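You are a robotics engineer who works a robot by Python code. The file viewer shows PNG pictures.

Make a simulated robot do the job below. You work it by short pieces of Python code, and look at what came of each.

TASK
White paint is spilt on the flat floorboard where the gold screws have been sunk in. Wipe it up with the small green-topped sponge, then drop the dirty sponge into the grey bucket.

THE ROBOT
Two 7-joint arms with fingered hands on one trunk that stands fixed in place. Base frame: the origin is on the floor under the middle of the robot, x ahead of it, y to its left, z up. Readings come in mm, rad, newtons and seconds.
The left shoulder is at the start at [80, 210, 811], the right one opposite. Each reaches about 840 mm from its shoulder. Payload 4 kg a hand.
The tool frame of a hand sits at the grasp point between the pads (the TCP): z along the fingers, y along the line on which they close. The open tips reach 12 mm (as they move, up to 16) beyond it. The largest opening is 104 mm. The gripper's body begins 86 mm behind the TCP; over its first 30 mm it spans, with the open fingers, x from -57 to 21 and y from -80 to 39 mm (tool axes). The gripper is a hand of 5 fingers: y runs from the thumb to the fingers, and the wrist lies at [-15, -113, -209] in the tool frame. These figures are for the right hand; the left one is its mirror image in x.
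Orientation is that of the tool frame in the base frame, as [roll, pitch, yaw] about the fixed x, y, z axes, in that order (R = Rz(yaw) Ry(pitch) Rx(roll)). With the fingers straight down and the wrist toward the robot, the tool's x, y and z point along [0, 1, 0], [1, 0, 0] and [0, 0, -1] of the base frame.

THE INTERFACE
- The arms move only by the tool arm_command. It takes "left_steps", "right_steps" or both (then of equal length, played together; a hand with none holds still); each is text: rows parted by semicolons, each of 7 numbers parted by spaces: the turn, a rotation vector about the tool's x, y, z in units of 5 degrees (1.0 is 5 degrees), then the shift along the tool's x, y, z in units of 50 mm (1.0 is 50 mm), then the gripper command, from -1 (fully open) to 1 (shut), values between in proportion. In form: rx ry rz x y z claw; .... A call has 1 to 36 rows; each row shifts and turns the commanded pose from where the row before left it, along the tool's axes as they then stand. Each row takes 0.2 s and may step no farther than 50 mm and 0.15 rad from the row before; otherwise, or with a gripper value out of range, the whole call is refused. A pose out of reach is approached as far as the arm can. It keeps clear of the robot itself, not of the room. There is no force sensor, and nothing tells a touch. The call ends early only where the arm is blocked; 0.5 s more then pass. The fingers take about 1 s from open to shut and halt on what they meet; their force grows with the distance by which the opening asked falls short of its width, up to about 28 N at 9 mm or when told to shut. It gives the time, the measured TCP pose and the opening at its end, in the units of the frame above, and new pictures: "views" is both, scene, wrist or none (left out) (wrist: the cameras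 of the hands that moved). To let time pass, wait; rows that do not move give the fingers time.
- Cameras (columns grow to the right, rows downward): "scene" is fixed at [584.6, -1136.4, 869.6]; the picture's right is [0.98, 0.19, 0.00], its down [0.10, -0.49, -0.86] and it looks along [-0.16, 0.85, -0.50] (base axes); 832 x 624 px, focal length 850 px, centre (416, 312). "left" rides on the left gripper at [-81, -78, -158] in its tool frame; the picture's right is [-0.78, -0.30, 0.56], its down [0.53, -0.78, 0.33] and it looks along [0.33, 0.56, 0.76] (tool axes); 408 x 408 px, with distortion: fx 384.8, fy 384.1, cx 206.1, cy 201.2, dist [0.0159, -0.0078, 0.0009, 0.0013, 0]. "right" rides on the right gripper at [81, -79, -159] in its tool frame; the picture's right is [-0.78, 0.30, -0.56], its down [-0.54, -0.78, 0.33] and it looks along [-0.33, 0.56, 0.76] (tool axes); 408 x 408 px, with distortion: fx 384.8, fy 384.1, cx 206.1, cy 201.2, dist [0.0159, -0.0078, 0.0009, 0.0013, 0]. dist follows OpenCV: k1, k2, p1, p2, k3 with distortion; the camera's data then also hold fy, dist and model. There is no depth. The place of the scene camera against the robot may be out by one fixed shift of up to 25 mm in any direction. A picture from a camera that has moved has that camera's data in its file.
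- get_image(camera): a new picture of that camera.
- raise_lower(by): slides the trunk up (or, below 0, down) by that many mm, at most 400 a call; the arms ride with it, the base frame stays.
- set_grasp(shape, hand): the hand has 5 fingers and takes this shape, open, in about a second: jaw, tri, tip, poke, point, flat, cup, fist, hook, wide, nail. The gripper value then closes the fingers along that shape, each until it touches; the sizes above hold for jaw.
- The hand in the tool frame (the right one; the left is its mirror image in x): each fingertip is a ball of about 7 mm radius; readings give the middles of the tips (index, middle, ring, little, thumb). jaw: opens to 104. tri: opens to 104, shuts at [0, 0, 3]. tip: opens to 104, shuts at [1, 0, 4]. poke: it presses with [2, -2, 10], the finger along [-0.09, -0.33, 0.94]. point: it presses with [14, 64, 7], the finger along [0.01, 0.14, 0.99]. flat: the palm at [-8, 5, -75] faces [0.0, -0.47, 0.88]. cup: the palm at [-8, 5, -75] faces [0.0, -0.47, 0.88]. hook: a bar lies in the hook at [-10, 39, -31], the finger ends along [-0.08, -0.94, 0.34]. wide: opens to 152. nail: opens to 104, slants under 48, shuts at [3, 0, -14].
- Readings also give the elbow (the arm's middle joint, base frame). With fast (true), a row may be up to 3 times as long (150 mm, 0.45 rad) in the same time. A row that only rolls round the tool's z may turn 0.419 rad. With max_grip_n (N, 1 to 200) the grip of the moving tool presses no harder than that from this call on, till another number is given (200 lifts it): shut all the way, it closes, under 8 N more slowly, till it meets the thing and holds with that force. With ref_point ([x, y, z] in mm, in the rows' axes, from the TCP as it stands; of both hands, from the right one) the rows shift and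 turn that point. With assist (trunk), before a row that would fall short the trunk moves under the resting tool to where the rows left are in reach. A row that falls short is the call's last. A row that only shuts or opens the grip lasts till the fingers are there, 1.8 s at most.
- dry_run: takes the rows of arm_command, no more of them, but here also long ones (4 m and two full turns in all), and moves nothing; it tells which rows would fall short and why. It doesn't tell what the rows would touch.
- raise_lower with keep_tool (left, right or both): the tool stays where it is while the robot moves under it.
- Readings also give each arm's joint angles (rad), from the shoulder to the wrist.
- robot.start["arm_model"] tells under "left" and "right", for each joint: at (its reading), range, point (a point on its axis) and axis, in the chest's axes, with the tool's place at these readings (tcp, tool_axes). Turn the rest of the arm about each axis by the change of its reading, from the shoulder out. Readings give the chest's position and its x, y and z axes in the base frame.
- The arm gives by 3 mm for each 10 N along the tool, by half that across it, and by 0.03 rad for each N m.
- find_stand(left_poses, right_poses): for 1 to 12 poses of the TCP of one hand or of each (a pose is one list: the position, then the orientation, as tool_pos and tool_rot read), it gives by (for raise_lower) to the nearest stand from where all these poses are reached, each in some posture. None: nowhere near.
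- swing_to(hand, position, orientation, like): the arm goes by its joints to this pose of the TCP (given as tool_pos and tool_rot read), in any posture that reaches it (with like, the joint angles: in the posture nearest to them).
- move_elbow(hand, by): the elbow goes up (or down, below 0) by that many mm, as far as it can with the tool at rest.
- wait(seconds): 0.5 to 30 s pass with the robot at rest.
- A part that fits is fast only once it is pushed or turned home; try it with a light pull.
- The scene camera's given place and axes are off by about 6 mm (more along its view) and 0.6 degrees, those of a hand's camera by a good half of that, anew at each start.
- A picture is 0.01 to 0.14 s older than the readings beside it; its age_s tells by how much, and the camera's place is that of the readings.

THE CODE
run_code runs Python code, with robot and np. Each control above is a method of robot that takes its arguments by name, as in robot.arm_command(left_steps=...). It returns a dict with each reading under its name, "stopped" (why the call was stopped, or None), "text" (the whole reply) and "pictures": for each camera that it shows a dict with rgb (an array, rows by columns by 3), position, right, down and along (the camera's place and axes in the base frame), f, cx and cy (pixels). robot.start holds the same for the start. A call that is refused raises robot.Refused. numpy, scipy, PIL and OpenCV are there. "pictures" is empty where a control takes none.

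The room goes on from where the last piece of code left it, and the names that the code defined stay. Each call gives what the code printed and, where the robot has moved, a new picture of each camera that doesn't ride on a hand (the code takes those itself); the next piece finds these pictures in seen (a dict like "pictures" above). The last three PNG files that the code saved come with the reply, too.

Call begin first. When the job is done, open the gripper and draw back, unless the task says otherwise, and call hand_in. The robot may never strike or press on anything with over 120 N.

Request:
begin()

```text
The code runs in /workdir/runs/start0.
t: 0.0
left_tool_pos: [359.9, 32.3, 566.1]
left_tool_rot: [-3.141, -0.001, 1.571]
left_width: 103.8
left_shape: jaw
left_fingertips: [[-6.0, 57.9, 2.6], [11.1, 58.4, 3.6], [28.0, 60.3, -0.1], [43.0, 57.6, -19.2], [-0.4, -58.4, 1.9]]
left_joint angles: [-0.583, 0.325, -0.213, 2.206, -0.422, -2.011, 0.518]
left_elbow: [144.0, 171.7, 519.0]
right_tool_pos: [297.6, -306.5, 557.3]
right_tool_rot: [-3.141, 0.0, 1.57]
right_width: 103.6
right_shape: jaw
right_fingertips: [[6.1, 57.6, 3.7], [-11.7, 58.5, 3.8], [-28.4, 59.1, 0.1], [-42.7, 56.9, -18.5], [0.3, -59.1, 1.8]]
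right_joint angles: [0.288, 0.052, 0.543, 2.475, 0.485, -2.007, -0.513]
right_elbow: [81.5, -199.1, 514.4]
trunk travel left (down, up): [-186.0, 654.0]
chest position: [0.6, 0.1, 811.8]
chest axes: [[1.0, 0.0002, -0.0014], [-0.0002, 1.0, 0.0006], [0.0014, -0.0006, 1.0]]
at 0 s; pictures: scene
```

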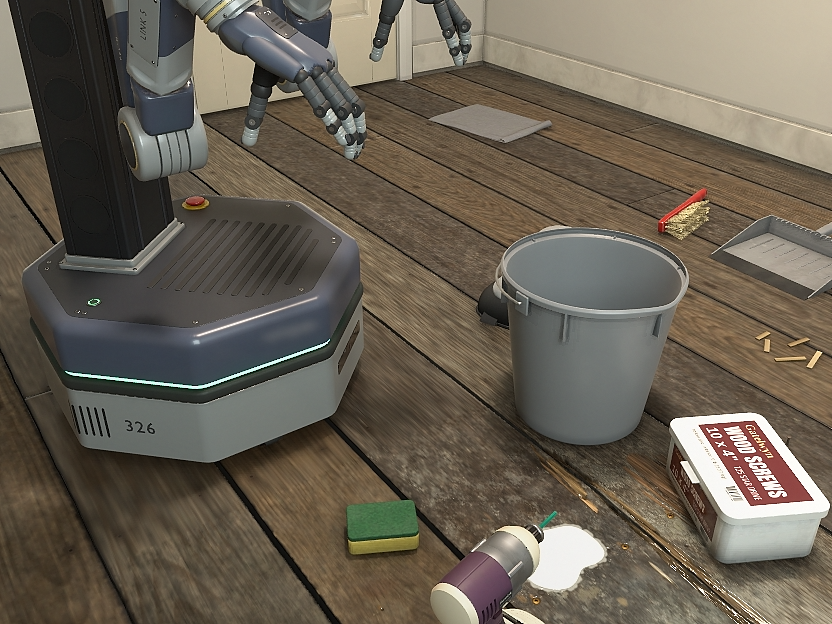

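```python
from PIL import Image
import json
print(robot.start.keys())
print(robot.start['arm_model'])
def info(p): return {k:(np.round(v,4).tolist() if isinstance(v,(np.ndarray,list)) else v) for k,v in p.items() if k!='rgb'}
sc=robot.start['pictures']['scene']
print(info(sc))
def ray(p,u,v):
    x=(u-p['cx'])/p['f']; y=(v-p['cy'])/p.get('fy',p['f'])
    if 'dist' in p:
        import cv2
        K=np.array([[p['f'],0,p['cx']],[0,p.get('fy',p['f']),p['cy']],[0,0,1]],float)
        x,y=cv2.undistortPoints(np.array([[[u,v]]],float),K,np.array(p['dist'],float))[0,0]
    d=np.array(p['along'])+x*np.array(p['right'])+y*np.array(p['down'])
    return np.array(p['position'],float),d/np.linalg.norm(d)
def onz(p,u,v,z=0):
    o,d=ray(p,u,v); return o+d*(z-o[2])/d[2]
for n,(u,v,z) in dict(sp1=(349,556,0),sp2=(418,549,0),paint=(565,558,0),bucket=(580,440,0),box=(718,562,0),drill=(470,600,40),base=(212,462,0)).items(): print(n,onz(sc,u,v,z).round())
Image.fromarray(sc['rgb']).crop((320,420,720,624)).resize((1600,816),Image.LANCZOS).save('a.png')
for c in ['left','right']:
    r=robot.get_image(camera=c); p=r['pictures'][c]; print(info(p)); Image.fromarray(p['rgb']).resize((816,816),Image.LANCZOS).save(c+'.png')
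```

```text
dict_keys(['stopped', 'text', 't', 'left_tool_pos', 'left_tool_rot', 'left_width', 'left_shape', 'left_fingertips', 'left_joint angles', 'left_elbow', 'right_tool_pos', 'right_tool_rot', 'right_width', 'right_shape', 'right_fingertips', 'right_joint angles', 'right_elbow', 'trunk travel left (down, up)', 'chest position', 'chest axes', 'pictures', 'arm_model'])
{'left': {'at': [-0.58311, 0.32411, -0.21223, 2.20575, -0.42237, -2.0101, 0.51836], 'range': [[-1.8675, 1.8675], [-1.15192, 2.16421], [-2.56563, 2.56563], [0.03491, 2.56563], [-2.86234, 2.86234], [-2.00713, 2.00713], [-3.00197, 3.00197]], 'point': [[78.8, 210.5, 70.1], [78.9, 210.4, 0.1], [102.9, 194.6, -85.2], [145.9, 171.4, -290.4], [169.4, 139.4, -200.7], [245.0, 48.0, -34.8], [287.2, 48.0, -90.6]], 'axis': [[-0.0014, 0.0006, 1.0], [-0.5507, -0.8347, -0.0003], [-0.2671, 0.1759, 0.9475], [-0.7049, -0.7061, -0.0677], [-0.3706, 0.4479, -0.8136], [-0.395, -0.8688, -0.2984], [-0.6031, 0.0003, 0.7976]], 'slides': [False, False, False, False, False, False, False], 'tcp': [358.8, 32.9, -243.8], 'tool_axes': [[-0.0002, 1.0, -0.0005], [1.0, 0.0002, 0.0017], [0.0017, -0.0005, -1.0]]}, 'right': {'at': [0.2885, 0.05271, 0.54332, 2.47453, 0.48538, -2.00661, -0.51382], 'range': [[-1.8675, 1.8675], [-1.15192, 2.16421], [-2.56563, 2.56563], [0.03491, 2.56563], [-2.86234, 2.86234], [-2.00713, 2.00713], [-3.00197, 3.00197]], 'point': [[78.8, -209.5, 70.3], [78.9, -209.6, 0.3], [83.6, -211.0, -89.5], [81.0, -199.4, -300.2], [105.8, -230.3, -210.5], [182.4, -321.1, -44.6], [224.6, -321.1, -100.4]], 'axis': [[0.0014, -0.0006, -1.0], [-0.2845, -0.9587, 0.0001], [0.0519, -0.0155, -0.9985], [-0.7384, -0.6738, -0.0279], [0.3752, -0.4449, 0.8132], [-0.3918, -0.8712, -0.2958], [0.6032, -0.0004, -0.7976]], 'slides': [False, False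, False, False, False, False, False], 'tcp': [296.2, -306.2, -253.6], 'tool_axes': [[-0.0002, 1.0, -0.0007], [1.0, 0.0002, 0.0017], [0.0017, -0.0007, -1.0]]}}
{'position': [584.6, -1136.4, 869.6], 'right': [0.9817, 0.1907, 0.0], 'down': [0.0959, -0.4938, -0.8642], 'along': [-0.1648, 0.8484, -0.5031], 'f': 849.6, 'cx': 416.0, 'cy': 312.0, 'age_s': 0.107}
sp1 [ 336. -336.    0.]
sp2 [ 426. -305.   -0.]
paint [ 625. -283.    0.]
bucket [638. -23.   0.]
box [ 828. -251.    0.]
drill [ 512. -414.   40.]
base [  76. -188.    0.]
{'position': [280.7, -48.0, 726.0], 'right': [-0.2955, -0.7756, -0.5577], 'down': [-0.7776, 0.5344, -0.3312], 'along': [0.5549, 0.3358, -0.7611], 'f': 384.8, 'cx': 206.1, 'cy': 201.2, 'fy': 384.1, 'dist': [0.0159, -0.0078, 0.0009, 0.0013, 0.0], 'model': 'radial', 'age_s': 0.095}
{'position': [219.5, -225.6, 714.2], 'right': [0.2981, -0.7765, 0.5551], 'down': [-0.7762, -0.5356, -0.3326], 'along': [0.5555, -0.3317, -0.7625], 'f': 384.8, 'cx': 206.1, 'cy': 201.2, 'fy': 384.1, 'dist': [0.0159, -0.0078, 0.0009, 0.0013, 0.0], 'model': 'radial', 'age_s': 0.092}
at 0 s; pictures: a.png, left.png, right.png
```

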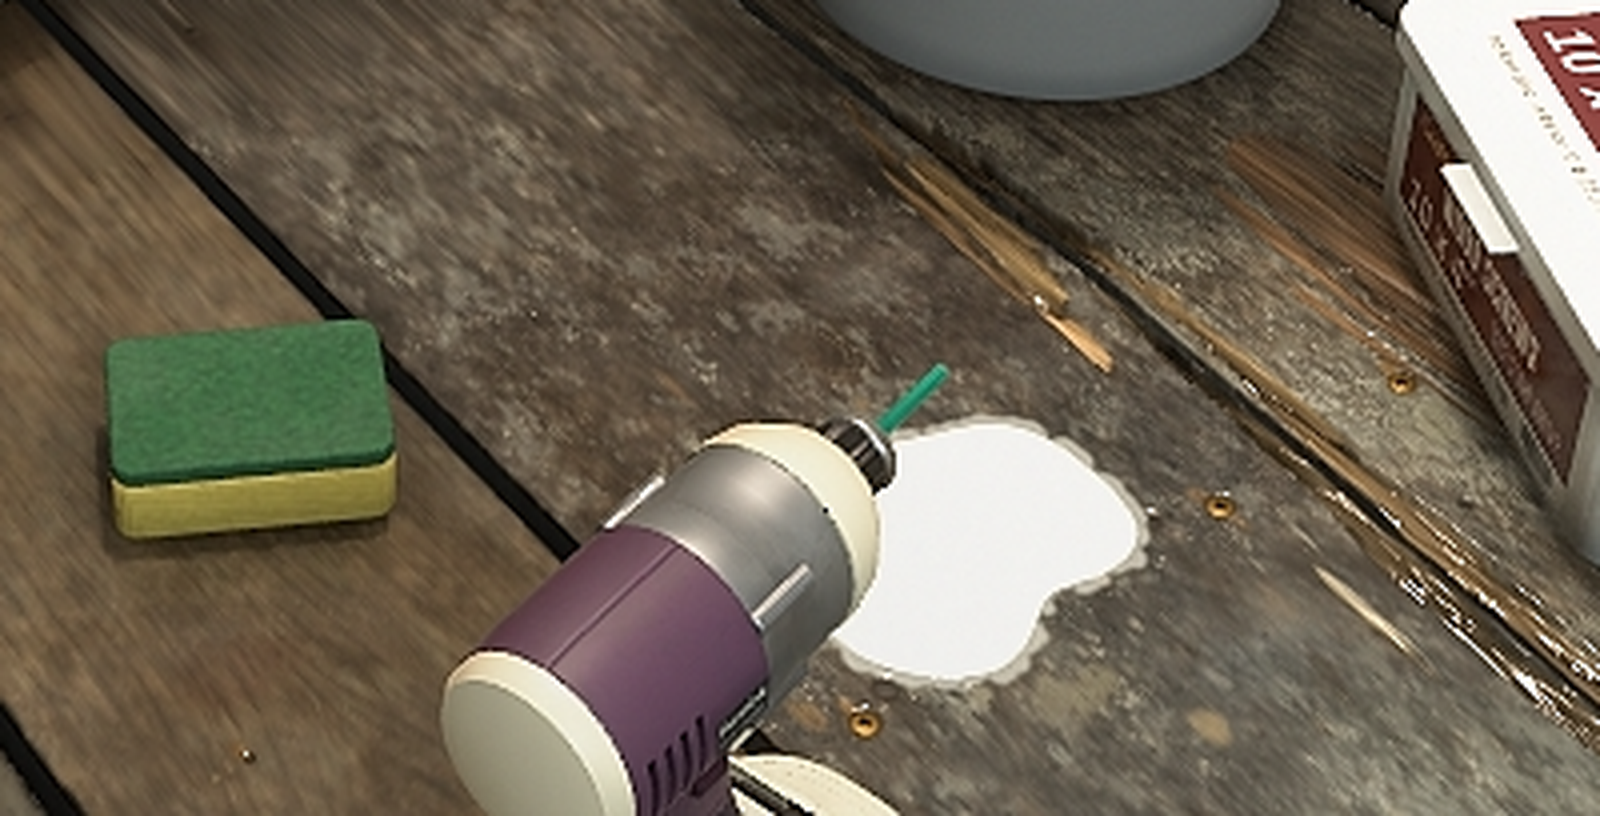

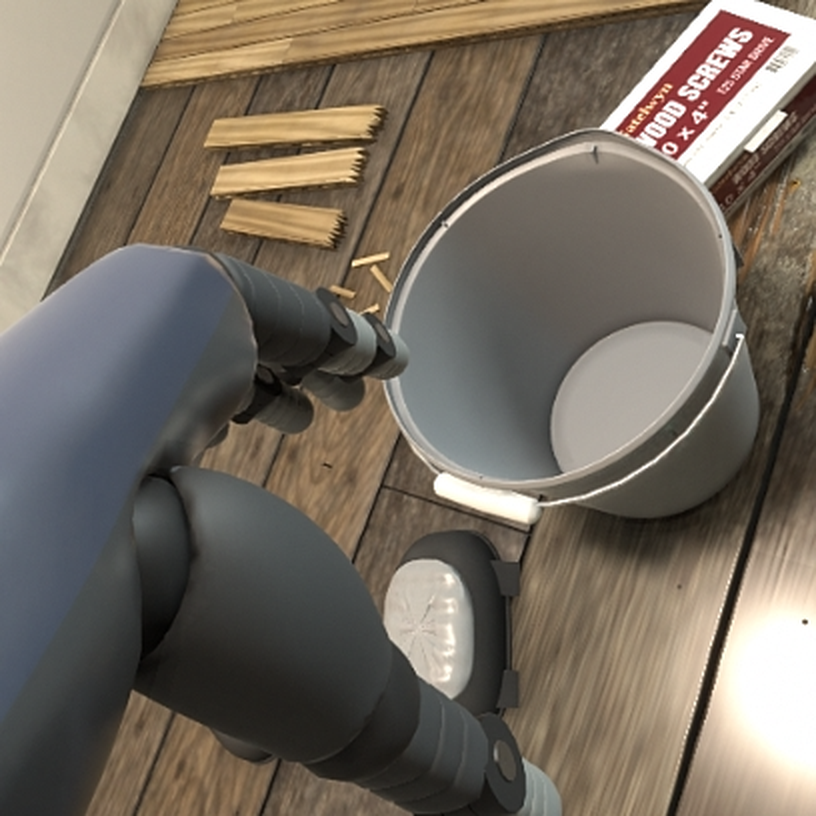

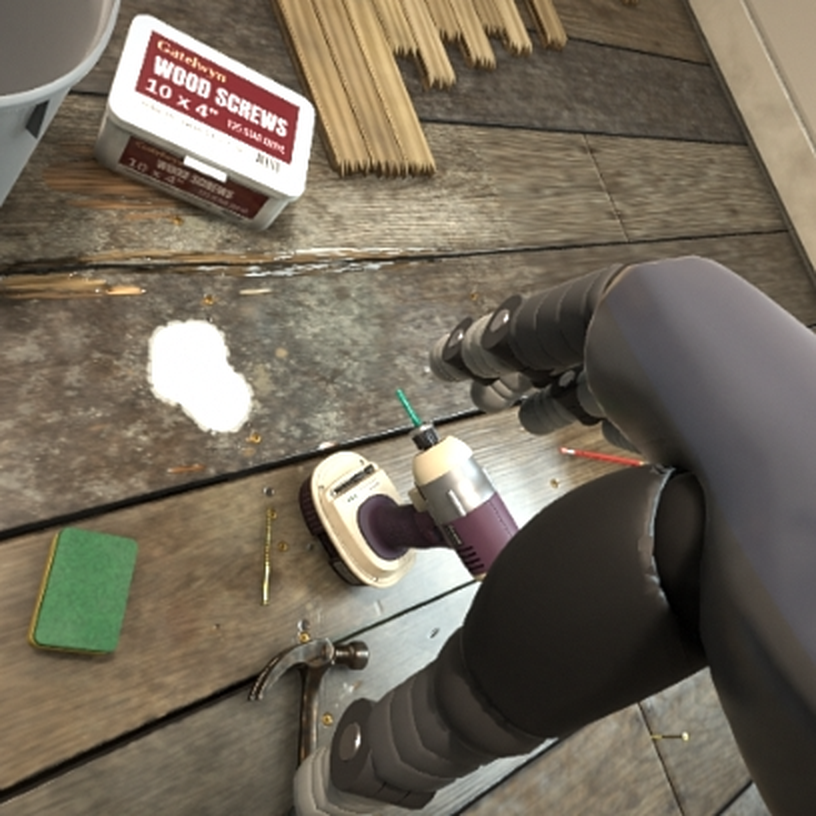

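```python
pr=robot.get_image(camera='right')['pictures']['right']
pl=robot.get_image(camera='left')['pictures']['left']
def tri(*obs):
    A=np.zeros((3,3));b=np.zeros(3);rs=[]
    for p,u,v in obs:
        o,d=ray(p,u,v);M=np.eye(3)-np.outer(d,d);A+=M;b+=M@o;rs.append((o,M))
    x=np.linalg.solve(A,b); return x.round(1),[round(float(np.linalg.norm(M@(x-o))),1) for o,M in rs]
def S(u,v): return (sc,320+u/4-.375,420+v/4-.375)
def Rr(u,v): return (pr,u/2-.25,v/2-.25)
print('bit tip',tri(S(943,368),Rr(399,390)))
print('screw1',tri(S(863,722),Rr(254,438)))
print('screw2',tri(S(1220,506),Rr(208,299)))
print('screw3',tri(S(1402,382),Rr(178,220)))
print('sp corner',tri(S(378,320),Rr(61,527)))
print('sp corner',tri(S(394,455),Rr(139,539)))
print('sp corner',tri(S(112,478),Rr(116,652)))
print('sp corner',tri(S(106,342),Rr(32,645)))
for n,(u,v,z) in dict(bat1=(305,490,20),bat2=(340,452,50),bat3=(412,570,50),bat4=(370,586,50),screwa=(270,515,3),screwb=(266,603,3),ham=(252,697,10),ham2=(365,655,10),p1=(150,360,0),p2=(190,320,0),p3=(250,400,0),p4=(225,432,0),box=(265,228,0),box2=(100,160,0)).items(): print(n,onz(*Rr(u,v),z).round())
```

```text
bit tip (array([ 597.2, -427.7,  209.4]), [6.1, 6.1])
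screw1 (array([ 586. , -378.1,   12.2]), [5.5, 5.5])
screw2 (array([ 697.5, -265.9,   13.8]), [6.7, 6.7])
screw3 (array([ 760.9, -196. ,   15. ]), [7.6, 7.6])
sp corner (array([ 407.8, -263.6,   47.1]), [4.7, 4.7])
sp corner (array([ 427. , -323.4,   45.9]), [2.6, 2.6])
sp corner (array([ 338.4, -351.8,   47. ]), [2.0, 2.0])
sp corner (array([ 319. , -292.4,   48.6]), [3.4, 3.4])
bat1 [ 556. -450.   20.]
bat2 [ 599. -458.   50.]
bat3 [ 527. -581.   50.]
bat4 [ 489. -542.   50.]
screwa [ 521. -432.    3.]
screwb [ 441. -466.    3.]
ham [ 358. -488.   10.]
ham2 [ 439. -582.   10.]
p1 [ 600. -254.    0.]
p2 [ 665. -265.    0.]
p3 [ 622. -360.    0.]
p4 [ 575. -353.    0.]
box [ 827. -280.   -0.]
box2 [ 769. -102.   -0.]
at 0 s; pictures: none, as the robot has not moved
```

```python
from scipy.spatial.transform import Rotation as Rot
import cv2
def proj(p,X):
    X=np.atleast_2d(np.array(X,float))-np.array(p['position'])
    x=X@np.array(p['right']);y=X@np.array(p['down']);z=X@np.array(p['along'])
    x=x/z;y=y/z
    if 'dist' in p:
        k1,k2,p1,p2,k3=p['dist'];r2=x*x+y*y;f=1+k1*r2+k2*r2*r2
        x,y=x*f+2*p1*x*y+p2*(r2+2*x*x),y*f+p1*(r2+2*y*y)+2*p2*x*y
    return np.stack([p['cx']+p['f']*x,p['cy']+p.get('fy',p['f'])*y],1)
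for a,b in [(S(863,722),Rr(254,438)),(S(1220,506),Rr(208,299)),(S(1402,382),Rr(178,220))]:
    print(onz(*a).round(1),onz(*b).round(1))
def paintmask(p,seed):
    im=p['rgb'].astype(int); m=((im.min(2)>205)&(im.max(2)-im.min(2)<30)).astype(np.uint8)
    n,l=cv2.connectedComponents(m); uv=proj(p,seed)[0].round().astype(int)
    return (l==l[uv[1],uv[0]]).astype(np.uint8)
m=paintmask(pr,[620,-305,0]); c=max(cv2.findContours(m,cv2.RETR_EXTERNAL,cv2.CHAIN_APPROX_NONE)[0],key=len)[:,0]
P=np.array([onz(pr,u,v) for u,v in c]); print(P[::8,:2].round()); rad=np.hypot(P[:,0]-80,P[:,1]+210); print(rad.min(),rad.max())
for z in (0,30,60): print('base bottom',onz(sc,212,462,z).round(), onz(sc,335,414,z).round())
for z in (200,230,260,290): print('base top',onz(sc,196,328,z).round(),onz(sc,322,285,z).round(),onz(sc,338,240,z).round())
def Rz(yaw,tilt=0):
    # tool y along heading yaw (deg), fingers down, tilted forward by tilt
    a=np.radians(yaw); y=np.array([np.cos(a),np.sin(a),0]); z=np.array([0,0,-1.]); t=np.radians(tilt)
    z2=z*np.cos(t)+y*np.sin(t); y2=y*np.cos(t)-z*np.sin(t)
    return np.stack([np.cross(y2,z2),y2,z2],1)
def pose(p,R): return list(map(float,p))+Rot.from_matrix(R).as_euler('xyz').tolist()
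for p,yaw,t in [((373,-308,22),108,0),((373,-308,22),108,8),((373,-308,22),18,0),((630,-290,22),-8,0),((640,-280,22),-8,0),((645,-280,22),-8,8),((655,-280,22),-8,8)]:
    r=robot.find_stand(right_poses=[pose(p,Rz(yaw,t))]); print(p,yaw,t,r['text'])
```

```text
[ 590.8 -363.4    0. ] [ 586.6 -382.5    0. ]
[ 705.1 -245.8   -0. ] [ 699.3 -269.1    0. ]
[ 770.6 -171.6    0. ] [ 763.5 -198.4    0. ]
[[ 663. -264.]
 [ 651. -252.]
 [ 632. -243.]
 [ 613. -247.]
 [ 598. -255.]
 [ 584. -261.]
 [ 572. -274.]
 [ 574. -288.]
 [ 575. -304.]
 [ 570. -323.]
 [ 572. -338.]
 [ 575. -350.]
 [ 589. -363.]
 [ 607. -363.]
 [ 625. -357.]
 [ 637. -343.]
 [ 642. -326.]
 [ 654. -315.]
 [ 668. -303.]
 [ 673. -288.]
 [ 669. -271.]]
494.15691141718935 599.9754642833786
base bottom [  76. -188.    0.] [231. -32.   0.]
base bottom [  93. -220.   30.] [243. -70.  30.]
base bottom [ 111. -253.   60.] [ 255. -108.   60.]
base top [  47. -118.  200.] [195.  50. 200.] [175. 223. 200.]
base top [  71. -164.  230.] [213.  -3. 230.] [193. 162. 230.]
base top [  95. -209.  260.] [230. -56. 260.] [212. 101. 260.]
base top [ 119. -255.  290.] [ 248. -109.  290.] [230.  40. 290.]
(373, -308, 22) 108 0 by: None
(373, -308, 22) 108 8 by: None
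(373, -308, 22) 18 0 by: -100.0
(630, -290, 22) -8 0 by: None
(640, -280, 22) -8 0 by: None
(645, -280, 22) -8 8 by: None
(655, -280, 22) -8 8 by: None
at 0 s; pictures: scene
```

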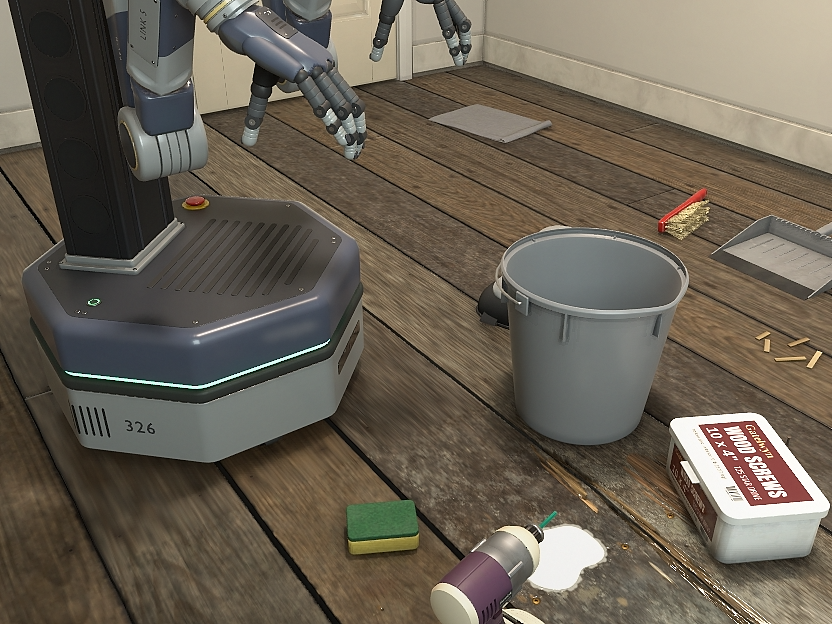

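```python
from scipy.optimize import least_squares
AM=robot.start['arm_model']
def fk(q,hand='right',chest=(0.6,0.1,625.8)):
    m=AM[hand]; R=np.eye(3); t=np.zeros(3); pts=[]
    for i in range(7):
        a=np.array(m['axis'][i]);a=a/np.linalg.norm(a);p=np.array(m['point'][i])
        pts.append(R@p+t+chest)
        Ri=Rot.from_rotvec(a*(q[i]-m['at'][i])).as_matrix()
        t=t+R@(p-Ri@p); R=R@Ri
    return R@np.array(m['tcp'])+t+chest, R@np.array(m['tool_axes']).T, np.array(pts)
rng=np.random.default_rng(0)
def ik(p,R,hand='right',chest=(0.6,0.1,625.8),n=8,q0=None):
    lo,hi=np.array(AM[hand]['range']).T; out=[]
    for k in range(n):
        q=np.clip((np.array(AM[hand]['at']) if q0 is None else np.array(q0))+(rng.normal(0,1,7) if k else 0),lo+.01,hi-.01)
        def f(q):
            a,b,_=fk(q,hand,chest); return np.r_[a-p,200*Rot.from_matrix(b@R.T).as_rotvec()]
        s=least_squares(f,q,bounds=(lo,hi),max_nfev=60); out.append((round(np.linalg.norm(s.fun),1),s.x.round(2).tolist()))
    return sorted(out)
def wristd(p,R,z=626.1): return np.linalg.norm(np.array(p)+R@np.array([-15,-113,-209])-[79.5,-209.5,z])
for p,yaw,t in [((373,-308,22),108,0),((373,-308,22),18,0),((373,-308,22),-72,0),((630,-290,22),-8,0),((645,-280,22),-8,8)]:
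    print(p,yaw,t,wristd(p,Rz(yaw,t)).round(),ik(np.array(p),Rz(yaw,t),n=3)[:2])
for x in (560,580,600,610,620,630):
    print(x,[ (robot.find_stand(right_poses=[pose((x,-290,22),Rz(-8,t))])['text'],wristd((x,-290,22),Rz(-8,t)).round()) for t in (0,10,20)])
```

```text
(373, -308, 22) 108 0 560.0 [(np.float64(0.0), [0.51, 0.48, 0.04, 0.61, 0.38, -1.61, -2.52]), (np.float64(9.7), [0.87, 0.47, -0.73, 0.73, 0.83, -1.52, -2.36])]
(373, -308, 22) 18 0 463.0 [(np.float64(0.0), [-0.7, -0.22, 1.05, 1.25, 0.85, -0.75, -1.12]), (np.float64(2.7), [0.94, -0.09, -0.25, 1.27, 0.66, -0.91, -1.35])]
(373, -308, 22) -72 0 465.0 [(np.float64(0.0), [0.2, -0.07, -0.2, 1.24, -0.72, -1.07, 1.58]), (np.float64(1.4), [0.17, -0.07, -0.16, 1.25, -0.72, -1.07, 1.57])]
(630, -290, 22) -8 0 594.0 [(np.float64(0.0), [0.14, 0.75, 0.3, 0.19, -0.1, -0.29, -0.2]), (np.float64(0.0), [0.29, 0.79, -1.05, 0.19, 0.77, -0.26, 0.18])]
(645, -280, 22) -8 8 595.0 [(np.float64(0.0), [0.21, 0.73, -0.54, 0.16, 0.19, -0.09, 0.3]), (np.float64(0.0), [0.21, 0.73, -0.5, 0.16, 0.18, -0.09, 0.27])]
560 [('by: None', np.float64(545.0)), ('by: None', np.float64(539.0)), ('by: None', np.float64(544.0))]
580 [('by: None', np.float64(558.0)), ('by: None', np.float64(552.0)), ('by: None', np.float64(555.0))]
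600 [('by: None', np.float64(572.0)), ('by: None', np.float64(565.0)), ('by: None', np.float64(567.0))]
610 [('by: None', np.float64(580.0)), ('by: None', np.float64(571.0)), ('by: None', np.float64(573.0))]
620 [('by: None', np.float64(587.0)), ('by: None', np.float64(578.0)), ('by: None', np.float64(579.0))]
630 [('by: None', np.float64(594.0)), ('by: None', np.float64(585.0)), ('by: None', np.float64(586.0))]
at 0 s; pictures: scene
```

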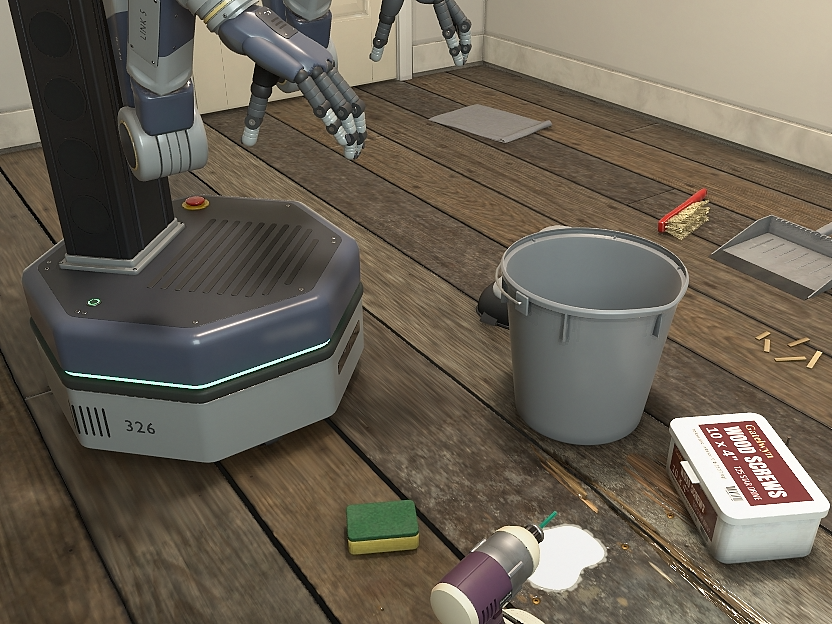

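```python
ST={'last':robot.start}
CMD={h:[np.array(robot.start[h+'_tool_pos'],float),Rot.from_euler('xyz',robot.start[h+'_tool_rot']).as_matrix(),-1.0] for h in ('left','right')}
def meas(h='right',r=None):
    r=r or ST['last']; return np.array(r[h+'_tool_pos'],float),Rot.from_euler('xyz',r[h+'_tool_rot']).as_matrix()
def sync(h='right'):
    CMD[h][0],CMD[h][1]=meas(h)
def mkrows(h,wps,step=30,rstep=0.12):
    p,R,g=CMD[h]; rows=[]
    for wp in wps:
        p2=np.array(wp[0],float) if wp[0] is not None else p; R2=wp[1] if len(wp)>1 and wp[1] is not None else R; g2=wp[2] if len(wp)>2 and wp[2] is not None else g
        rv=Rot.from_matrix(R.T@R2).as_rotvec(); n=max(1,int(np.ceil(max(np.linalg.norm(p2-p)/step,np.linalg.norm(rv)/rstep)-1e-6)))
        Rc=R
        for i in range(n):
            d=Rc.T@(p2-p)/n; rows.append(list(np.degrees(rv/n)/5)+list(d/50)+[g2]); Rc=Rc@Rot.from_rotvec(rv/n).as_matrix()
        p,R,g=p2,R2,g2
    return rows,[p,R,g]
def txt(rows): return '; '.join(' '.join('%.5f'%x for x in r) for r in rows)
def show(r,h='right'):
    p,R=meas(h,r); print('t',r['t'],'pos',p,'dpos',(p-CMD[h][0]).round(1),'drot',np.degrees(Rot.from_matrix(R@CMD[h][1].T).as_rotvec()).round(1),'w',r[h+'_width'],'q',r[h+'_joint angles'],'elb',r[h+'_elbow'],'chest',r['chest position'],'stop',r['stopped'])
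def go(wps,h='right',step=30,rstep=0.12,dry=False,**kw):
    rows,end=mkrows(h,wps,step,rstep)
    if dry: r=robot.dry_run(**{h+'_steps':txt(rows)}); print(r['text']); return r
    assert len(rows)<=36,len(rows)
    r=robot.arm_command(**{h+'_steps':txt(rows)},**kw); ST['last']=r; CMD[h]=end; show(r,h)
    if r['stopped']: print(r['text'])
    return r
def snap(name='right.png',c='right',s=2):
    p=robot.get_image(camera=c)['pictures'][c]; im=Image.fromarray(p['rgb']); im.resize((im.width*s,im.height*s),Image.LANCZOS).save(name); return p
go([((400,260,650),Rz(0))],h='left',dry=True)
go([((480,-330,520),Rz(0))],dry=True)
```

```text
every row is in reach
left fingertips at the last pose, as now bent (base frame): [[458.0, 254.0, 648.0], [459.0, 271.0, 647.0], [460.0, 288.0, 650.0], [457.0, 303.0, 669.0], [341.0, 260.0, 649.0]]
every row is in reach
right fingertips at the last pose, as now bent (base frame): [[538.0, -324.0, 517.0], [539.0, -341.0, 516.0], [539.0, -358.0, 520.0], [537.0, -373.0, 539.0], [421.0, -330.0, 518.0]]
at 0 s; pictures: scene
```

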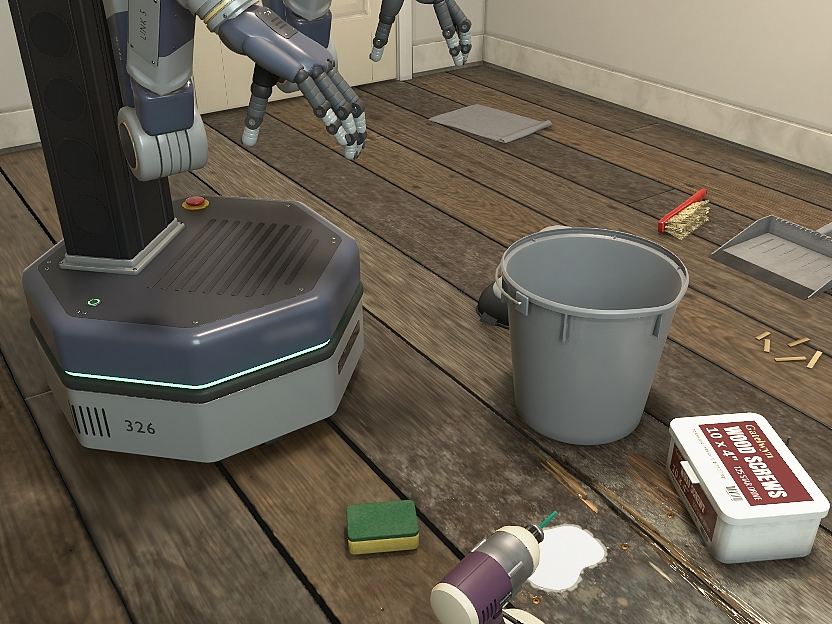

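```python
go([((420,260,650),Rz(0))],h='left')
go([((500,-350,550),Rz(0))])
p2=snap()
```

```text
t 2.3 pos [423.8 258.6 653.4] dpos [ 3.8 -1.4  3.4] drot [0.1 0.1 0. ] w 103.8 q [-0.6, 1.112, 1.011, 2.173, -0.73, -2.021, -0.99] elb [284.9, 48.2, 666.7] chest [1.0, 0.2, 811.3] stop None
t 4.8 pos [ 499.2 -347.9  550.6] dpos [-0.8  2.1  0.6] drot [ 0.1  0.  -0. ] w 103.8 q [0.201, 0.553, 0.34, 1.791, 0.145, -1.751, -0.478] elb [220.1, -230.3, 541.7] chest [2.5, 0.4, 810.2] stop None
at 5 s; pictures: scene, right.png
```

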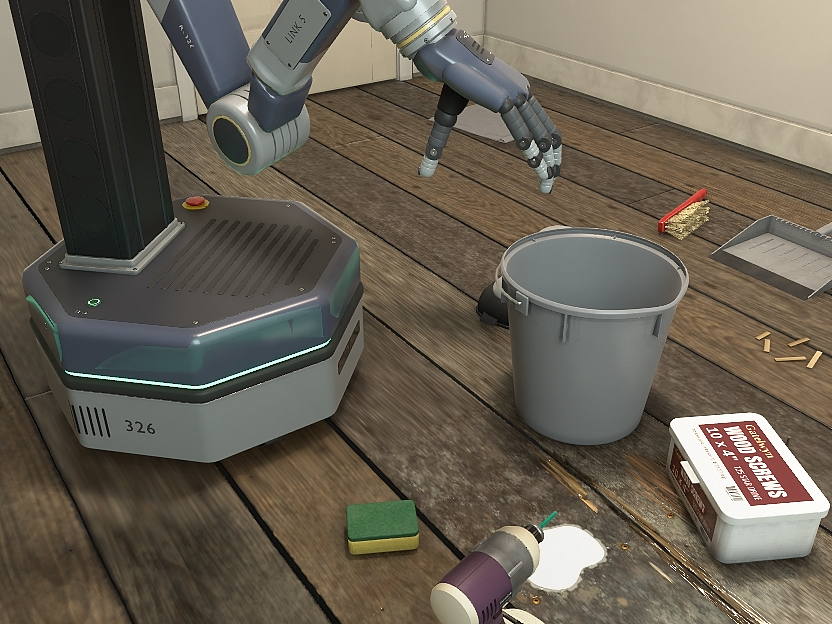

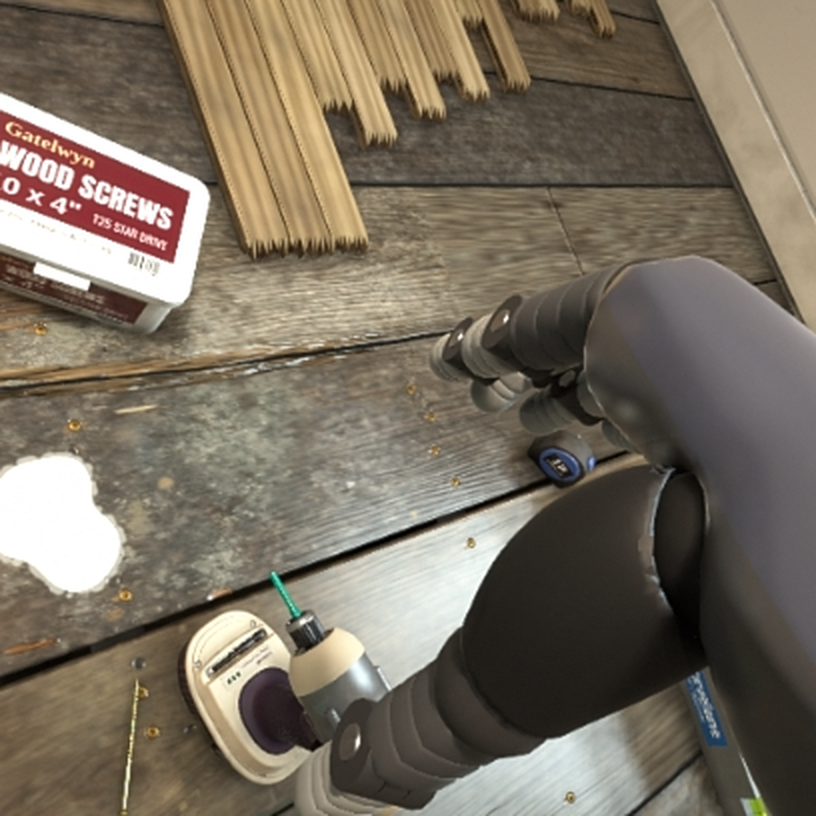

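```python
def H(p,u,v): return (p,u/2-.25,v/2-.25)
print('screw1',tri(H(p2,125,595),Rr(254,438)))
print('screw2',tri(H(p2,75,425),Rr(208,299)))
print('screw3',tri(H(p2,40,328),Rr(178,220)))
print('bit',tri(H(p2,273,573),Rr(399,390)))
r=robot.raise_lower(by=-186); ST['last']=r; print(r['text'])
sync('right');sync('left')
for p,yaw,t in [((373,-308,22),108,0),((373,-308,22),18,0),((373,-308,22),-72,0),((620,-290,22),-8,0),((630,-290,22),-8,0),((640,-280,22),-8,8),((650,-280,22),-8,8)]:
    print(p,yaw,t); go([((p[0]-30,p[1],200),Rz(yaw,t)),(p,)],step=45,dry=True)
```

```text
screw1 (array([ 590. , -386.4,   -7.2]), [2.3, 2.3])
screw2 (array([ 704.3, -271.9,   -8.3]), [2.4, 2.4])
screw3 (array([ 770.3, -199.3,   -9.6]), [1.3, 1.3])
bit (array([ 599.9, -436.3,  196.3]), [2.0, 2.0])
t: 7.7
left_tool_pos: [422.6, 259.4, 467.3]
left_tool_rot: [-3.141, -0.003, 1.571]
left_width: 103.8
left_shape: jaw
left_fingertips: [[-6.0, 57.9, 2.6], [11.1, 58.4, 3.6], [28.0, 60.3, -0.1], [43.0, 57.6, -19.2], [-0.4, -58.4, 1.9]]
left_joint angles: [-0.607, 1.117, 1.018, 2.176, -0.737, -2.012, -0.997]
left_elbow: [286.1, 47.8, 486.5]
right_tool_pos: [497.8, -349.5, 365.2]
right_tool_rot: [-3.141, 0.0, 1.57]
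right_width: 103.8
right_shape: jaw
right_fingertips: [[6.1, 57.6, 3.7], [-11.7, 58.5, 3.8], [-28.4, 59.1, 0.1], [-42.7, 56.9, -18.5], [0.3, -59.1, 1.8]]
right_joint angles: [0.192, 0.557, 0.353, 1.787, 0.14, -1.751, -0.483]
right_elbow: [221.1, -230.4, 360.0]
trunk travel left (down, up): [0.0, 840.0]
chest position: [1.6, -1.4, 626.2]
chest axes: [[1.0, 0.0, -0.0024], [0.0, 1.0, 0.0006], [0.0024, -0.0006, 1.0]]
(373, -308, 22) 108 0
every row is in reach
right fingertips at the last pose, as now bent (base frame): [[351.0, -255.0, 18.0], [366.0, -248.0, 17.0], [383.0, -243.0, 21.0], [397.0, -240.0, 40.0], [393.0, -364.0, 19.0]]
(373, -308, 22) 18 0
every row is in reach
right fingertips at the last pose, as now bent (base frame): [[428.0, -284.0, 18.0], [434.0, -300.0, 17.0], [439.0, -316.0, 21.0], [442.0, -331.0, 40.0], [319.0, -326.0, 19.0]]
(373, -308, 22) -72 0
every row is in reach
right fingertips at the last pose, as now bent (base frame): [[398.0, -361.0, 18.0], [382.0, -367.0, 17.0], [366.0, -372.0, 21.0], [351.0, -375.0, 40.0], [356.0, -252.0, 19.0]]
(620, -290, 22) -8 0
every row is in reach
right fingertips at the last pose, as now bent (base frame): [[679.0, -291.0, 18.0], [678.0, -308.0, 17.0], [676.0, -325.0, 21.0], [672.0, -340.0, 40.0], [563.0, -281.0, 19.0]]
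(630, -290, 22) -8 0
every row is in reach
right fingertips at the last pose, as now bent (base frame): [[689.0, -291.0, 18.0], [688.0, -308.0, 17.0], [686.0, -325.0, 21.0], [682.0, -339.0, 40.0], [573.0, -281.0, 19.0]]
(640, -280, 22) -8 8
every row is in reach
right fingertips at the last pose, as now bent (base frame): [[699.0, -281.0, 26.0], [698.0, -298.0, 25.0], [695.0, -315.0, 29.0], [688.0, -329.0, 48.0], [583.0, -271.0, 11.0]]
(650, -280, 22) -8 8
every row is in reach
right fingertips at the last pose, as now bent (base frame): [[709.0, -281.0, 26.0], [708.0, -298.0, 25.0], [705.0, -315.0, 29.0], [699.0, -329.0, 48.0], [594.0, -271.0, 11.0]]
at 8 s; pictures: scene
```

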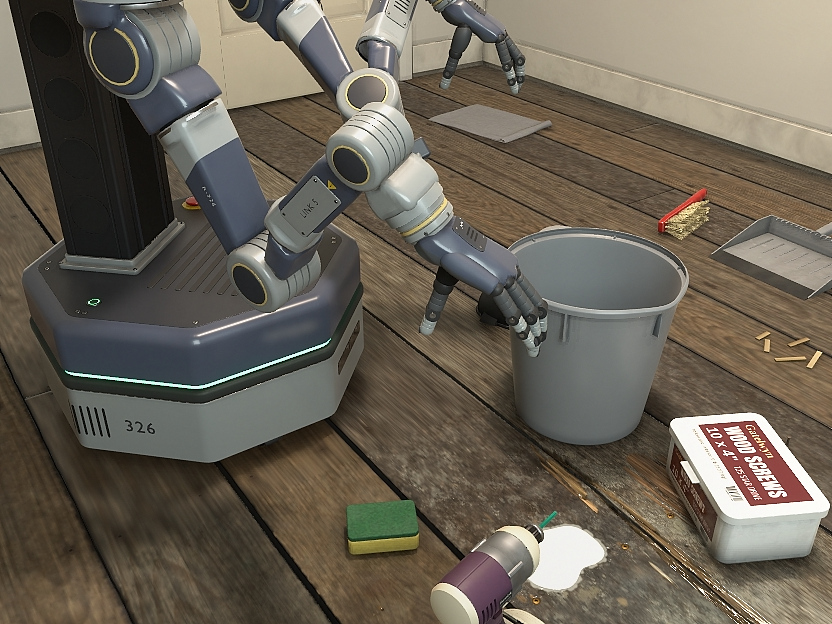

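```python
p3=snap('v3.png')
go([((480,-300,230),Rz(10))])
p4=snap('v4.png')
go([((370,-320,150),Rz(18))])
p5=snap('v5.png')
```

```text
t 9.6 pos [ 480.  -299.5  227.3] dpos [ 0.   0.5 -2.7] drot [ 0.2  0.3 -0. ] w 103.8 q [0.112, 0.204, 0.342, 1.688, 0.307, -1.356, -0.623] elb [123.7, -205.7, 328.3] chest [1.5, -1.4, 626.1] stop None
t 11.1 pos [ 372.  -318.8  147.7] dpos [ 2.   1.2 -2.3] drot [-0.  -0.2 -0.1] w 103.8 q [0.213, -0.131, 0.433, 1.712, 0.607, -1.229, -1.047] elb [23.0, -187.9, 330.2] chest [1.2, -1.4, 626.1] stop None
at 11 s; pictures: scene, v3.png, v4.png, v5.png
```

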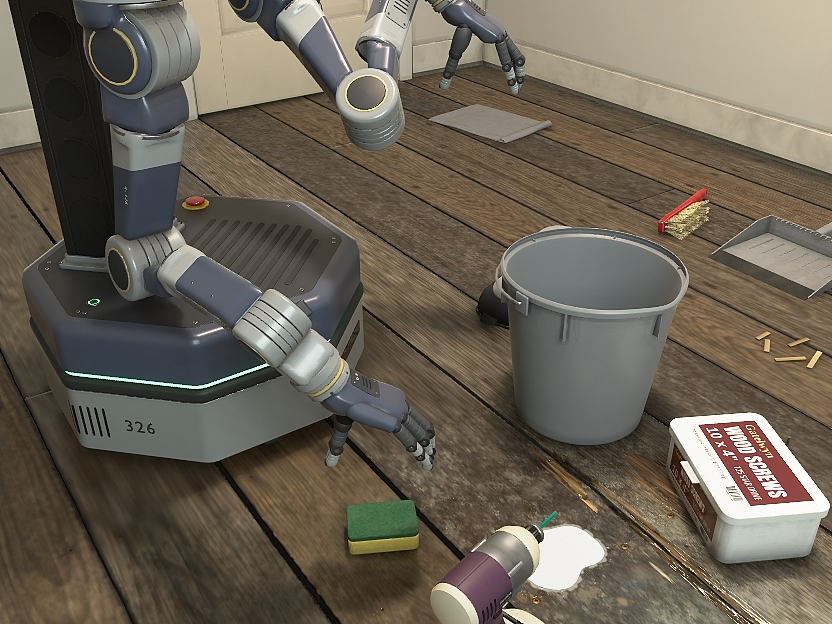

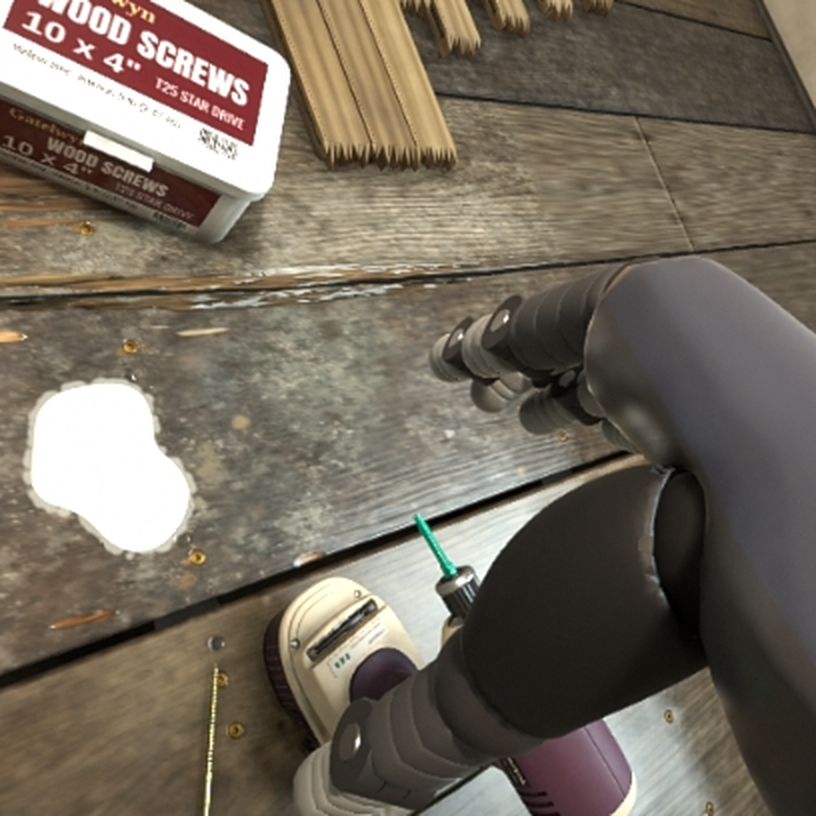

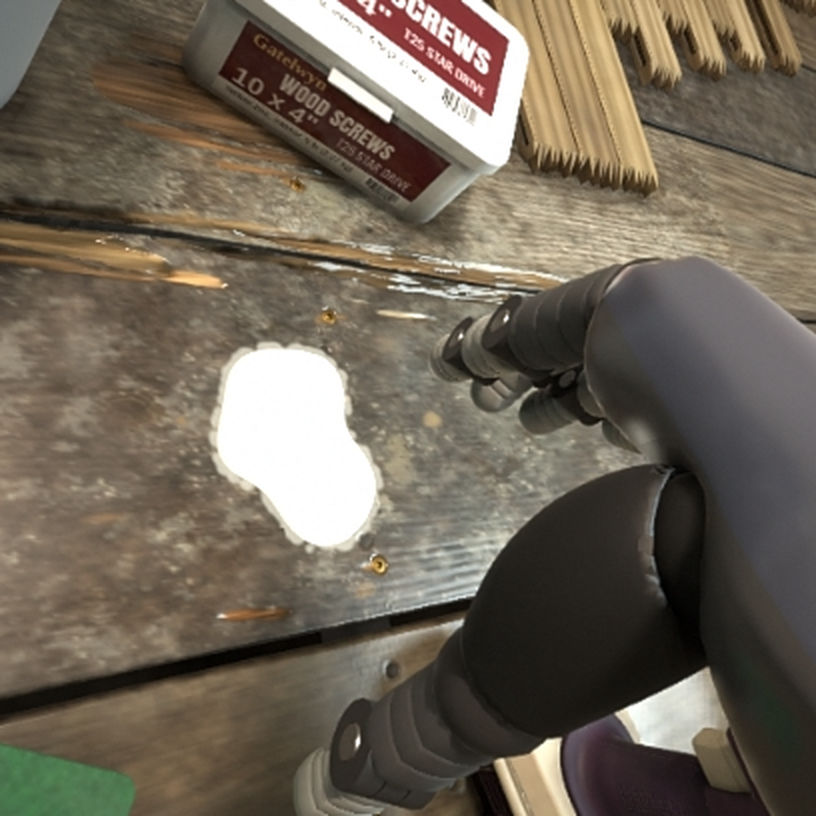

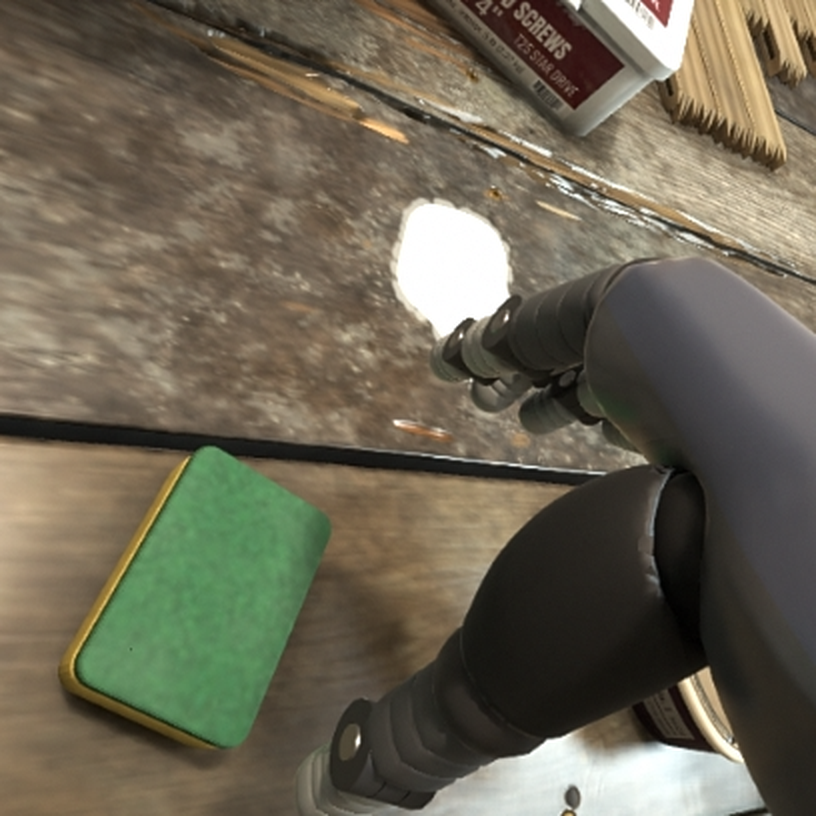

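```python
obs=[(pr,0,254,438),(pr,1,208,299),(pr,2,178,220),(p2,0,125,595),(p2,1,75,425),(p2,2,40,328),(p3,0,197,557),(p3,1,130,346),(p3,2,87,229),(p4,0,378,564),(p4,1,329,316),(p4,2,297,184),(p5,1,495,193),(p5,2,473,74)]
def corr(p,c):
    B=np.stack([p['right'],p['down'],p['along']],1); B2=B@Rot.from_rotvec(np.radians(c[3:6])).as_matrix()
    q=dict(p); q['position']=np.array(p['position'])+B@c[:3]; q['right'],q['down'],q['along']=B2.T; return q
def res(x):
    c=x[:6];P=x[6:12].reshape(3,2);out=[]
    for p,i,u,v in obs: out+=list((proj(corr(p,c),[*P[i],x[12]])[0]-[u/2-.25,v/2-.25])/0.7)
    return np.r_[out,c[:3]/2.5,c[3:]/0.3,x[12]/1.0]
s=least_squares(res,np.r_[np.zeros(6),587,-382,699,-269,763,-198,0]); print(s.x.round(2),np.round(s.fun,1)); CC=s.x[:6]; SCR=s.x[6:12].reshape(3,2)
def ortho(p,x0,x1,y0,y1,z=0,k=4):
    xs=np.arange(x1,x0,-1/k); ys=np.arange(y1,y0,-1/k); X,Y=np.meshgrid(xs,ys,indexing='ij')
    uv=proj(p,np.stack([X.ravel(),Y.ravel(),np.full(X.size,z)],1)).astype(np.float32)
    im=cv2.remap(p['rgb'],uv[:,0].reshape(X.shape),uv[:,1].reshape(X.shape),cv2.INTER_CUBIC)
    for x in range(int(np.ceil(x0/20))*20,int(x1),20):
        cv2.line(im,(0,int((x1-x)*k)),(10,int((x1-x)*k)),(255,0,0),1); cv2.putText(im,str(x),(12,int((x1-x)*k)+4),0,0.4,(255,0,0))
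    for y in range(int(np.ceil(y0/20))*20,int(y1),20):
        cv2.line(im,(int((y1-y)*k),0),(int((y1-y)*k),10),(255,0,0),1); cv2.putText(im,str(y),(int((y1-y)*k)-15,22),0,0.35,(255,0,0))
    return im
def green(p,seed):
    im=p['rgb'].astype(int); m=((im[...,1]-im[...,0]>18)&(im[...,1]-im[...,2]>8)).astype(np.uint8)
    n,l=cv2.connectedComponents(m); uv=proj(p,seed)[0].round().astype(int); m=(l==l[uv[1],uv[0]]).astype(np.uint8)
    return max(cv2.findContours(m,cv2.RETR_EXTERNAL,cv2.CHAIN_APPROX_NONE)[0],key=len)[:,0]
for z in (26,30,34,38):
    for p in (pr,p5):
        q=corr(p,CC); c=green(q,[373,-315,32]); P=np.array([onz(q,u,v,z)[:2] for u,v in c],np.float32); print(z,[np.round(a,1) for a in cv2.minAreaRect(P)])
Image.fromarray(np.hstack([ortho(corr(p,CC),530,730,-410,-210) for p in (p3,p4)])).save('a.png')
r=robot.move_elbow(hand='right',by=40); ST['last']=r; show(r)
```

```text
[-2.3000e-01 -3.3000e-01 -1.4500e+00 -3.1000e-01  2.5000e-01  5.1000e-01
  5.8703e+02 -3.8797e+02  7.0045e+02 -2.7556e+02  7.6589e+02 -2.0459e+02
 -1.7000e-01] [ 1.3 -0.   1.1  0.5  0.7  0.2 -0.6 -0.2 -1.   0.  -0.3  0.6 -0.6 -0.3
  0.1 -0.3 -0.1 -1.3  0.2  0.4  0.   0.1  0.2  0.3  0.1 -0.3 -0.6  0.5
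 -0.1 -0.1 -0.6 -1.   0.8  1.7 -0.2]
26 [array([ 374.4, -312.2]), array([95. , 64.1]), np.float64(16.9)]
26 [array([ 376.3, -313.5]), array([96.7, 65.7]), np.float64(16.8)]
30 [array([ 373.5, -311.7]), array([94.4, 63.7]), np.float64(16.9)]
30 [array([ 374.8, -312.9]), array([95.3, 64.8]), np.float64(16.8)]
34 [array([ 372.6, -311.2]), array([93.9, 63.3]), np.float64(16.9)]
34 [array([ 373.3, -312.2]), array([93.9, 63.8]), np.float64(16.8)]
38 [array([ 371.7, -310.7]), array([93.3, 63. ]), np.float64(16.9)]
38 [array([ 371.7, -311.5]), array([92.6, 62.9]), np.float64(16.8)]
t 13.0 pos [ 372.  -318.8  147.5] dpos [ 2.   1.2 -2.5] drot [-0.1  0.   0.2] w 103.8 q [-0.894, -0.492, 1.112, 1.712, 0.819, -0.944, -0.661] elb [-28.7, -317.5, 366.5] chest [0.6, -1.0, 624.3] stop None
at 13 s; pictures: scene, a.png
```

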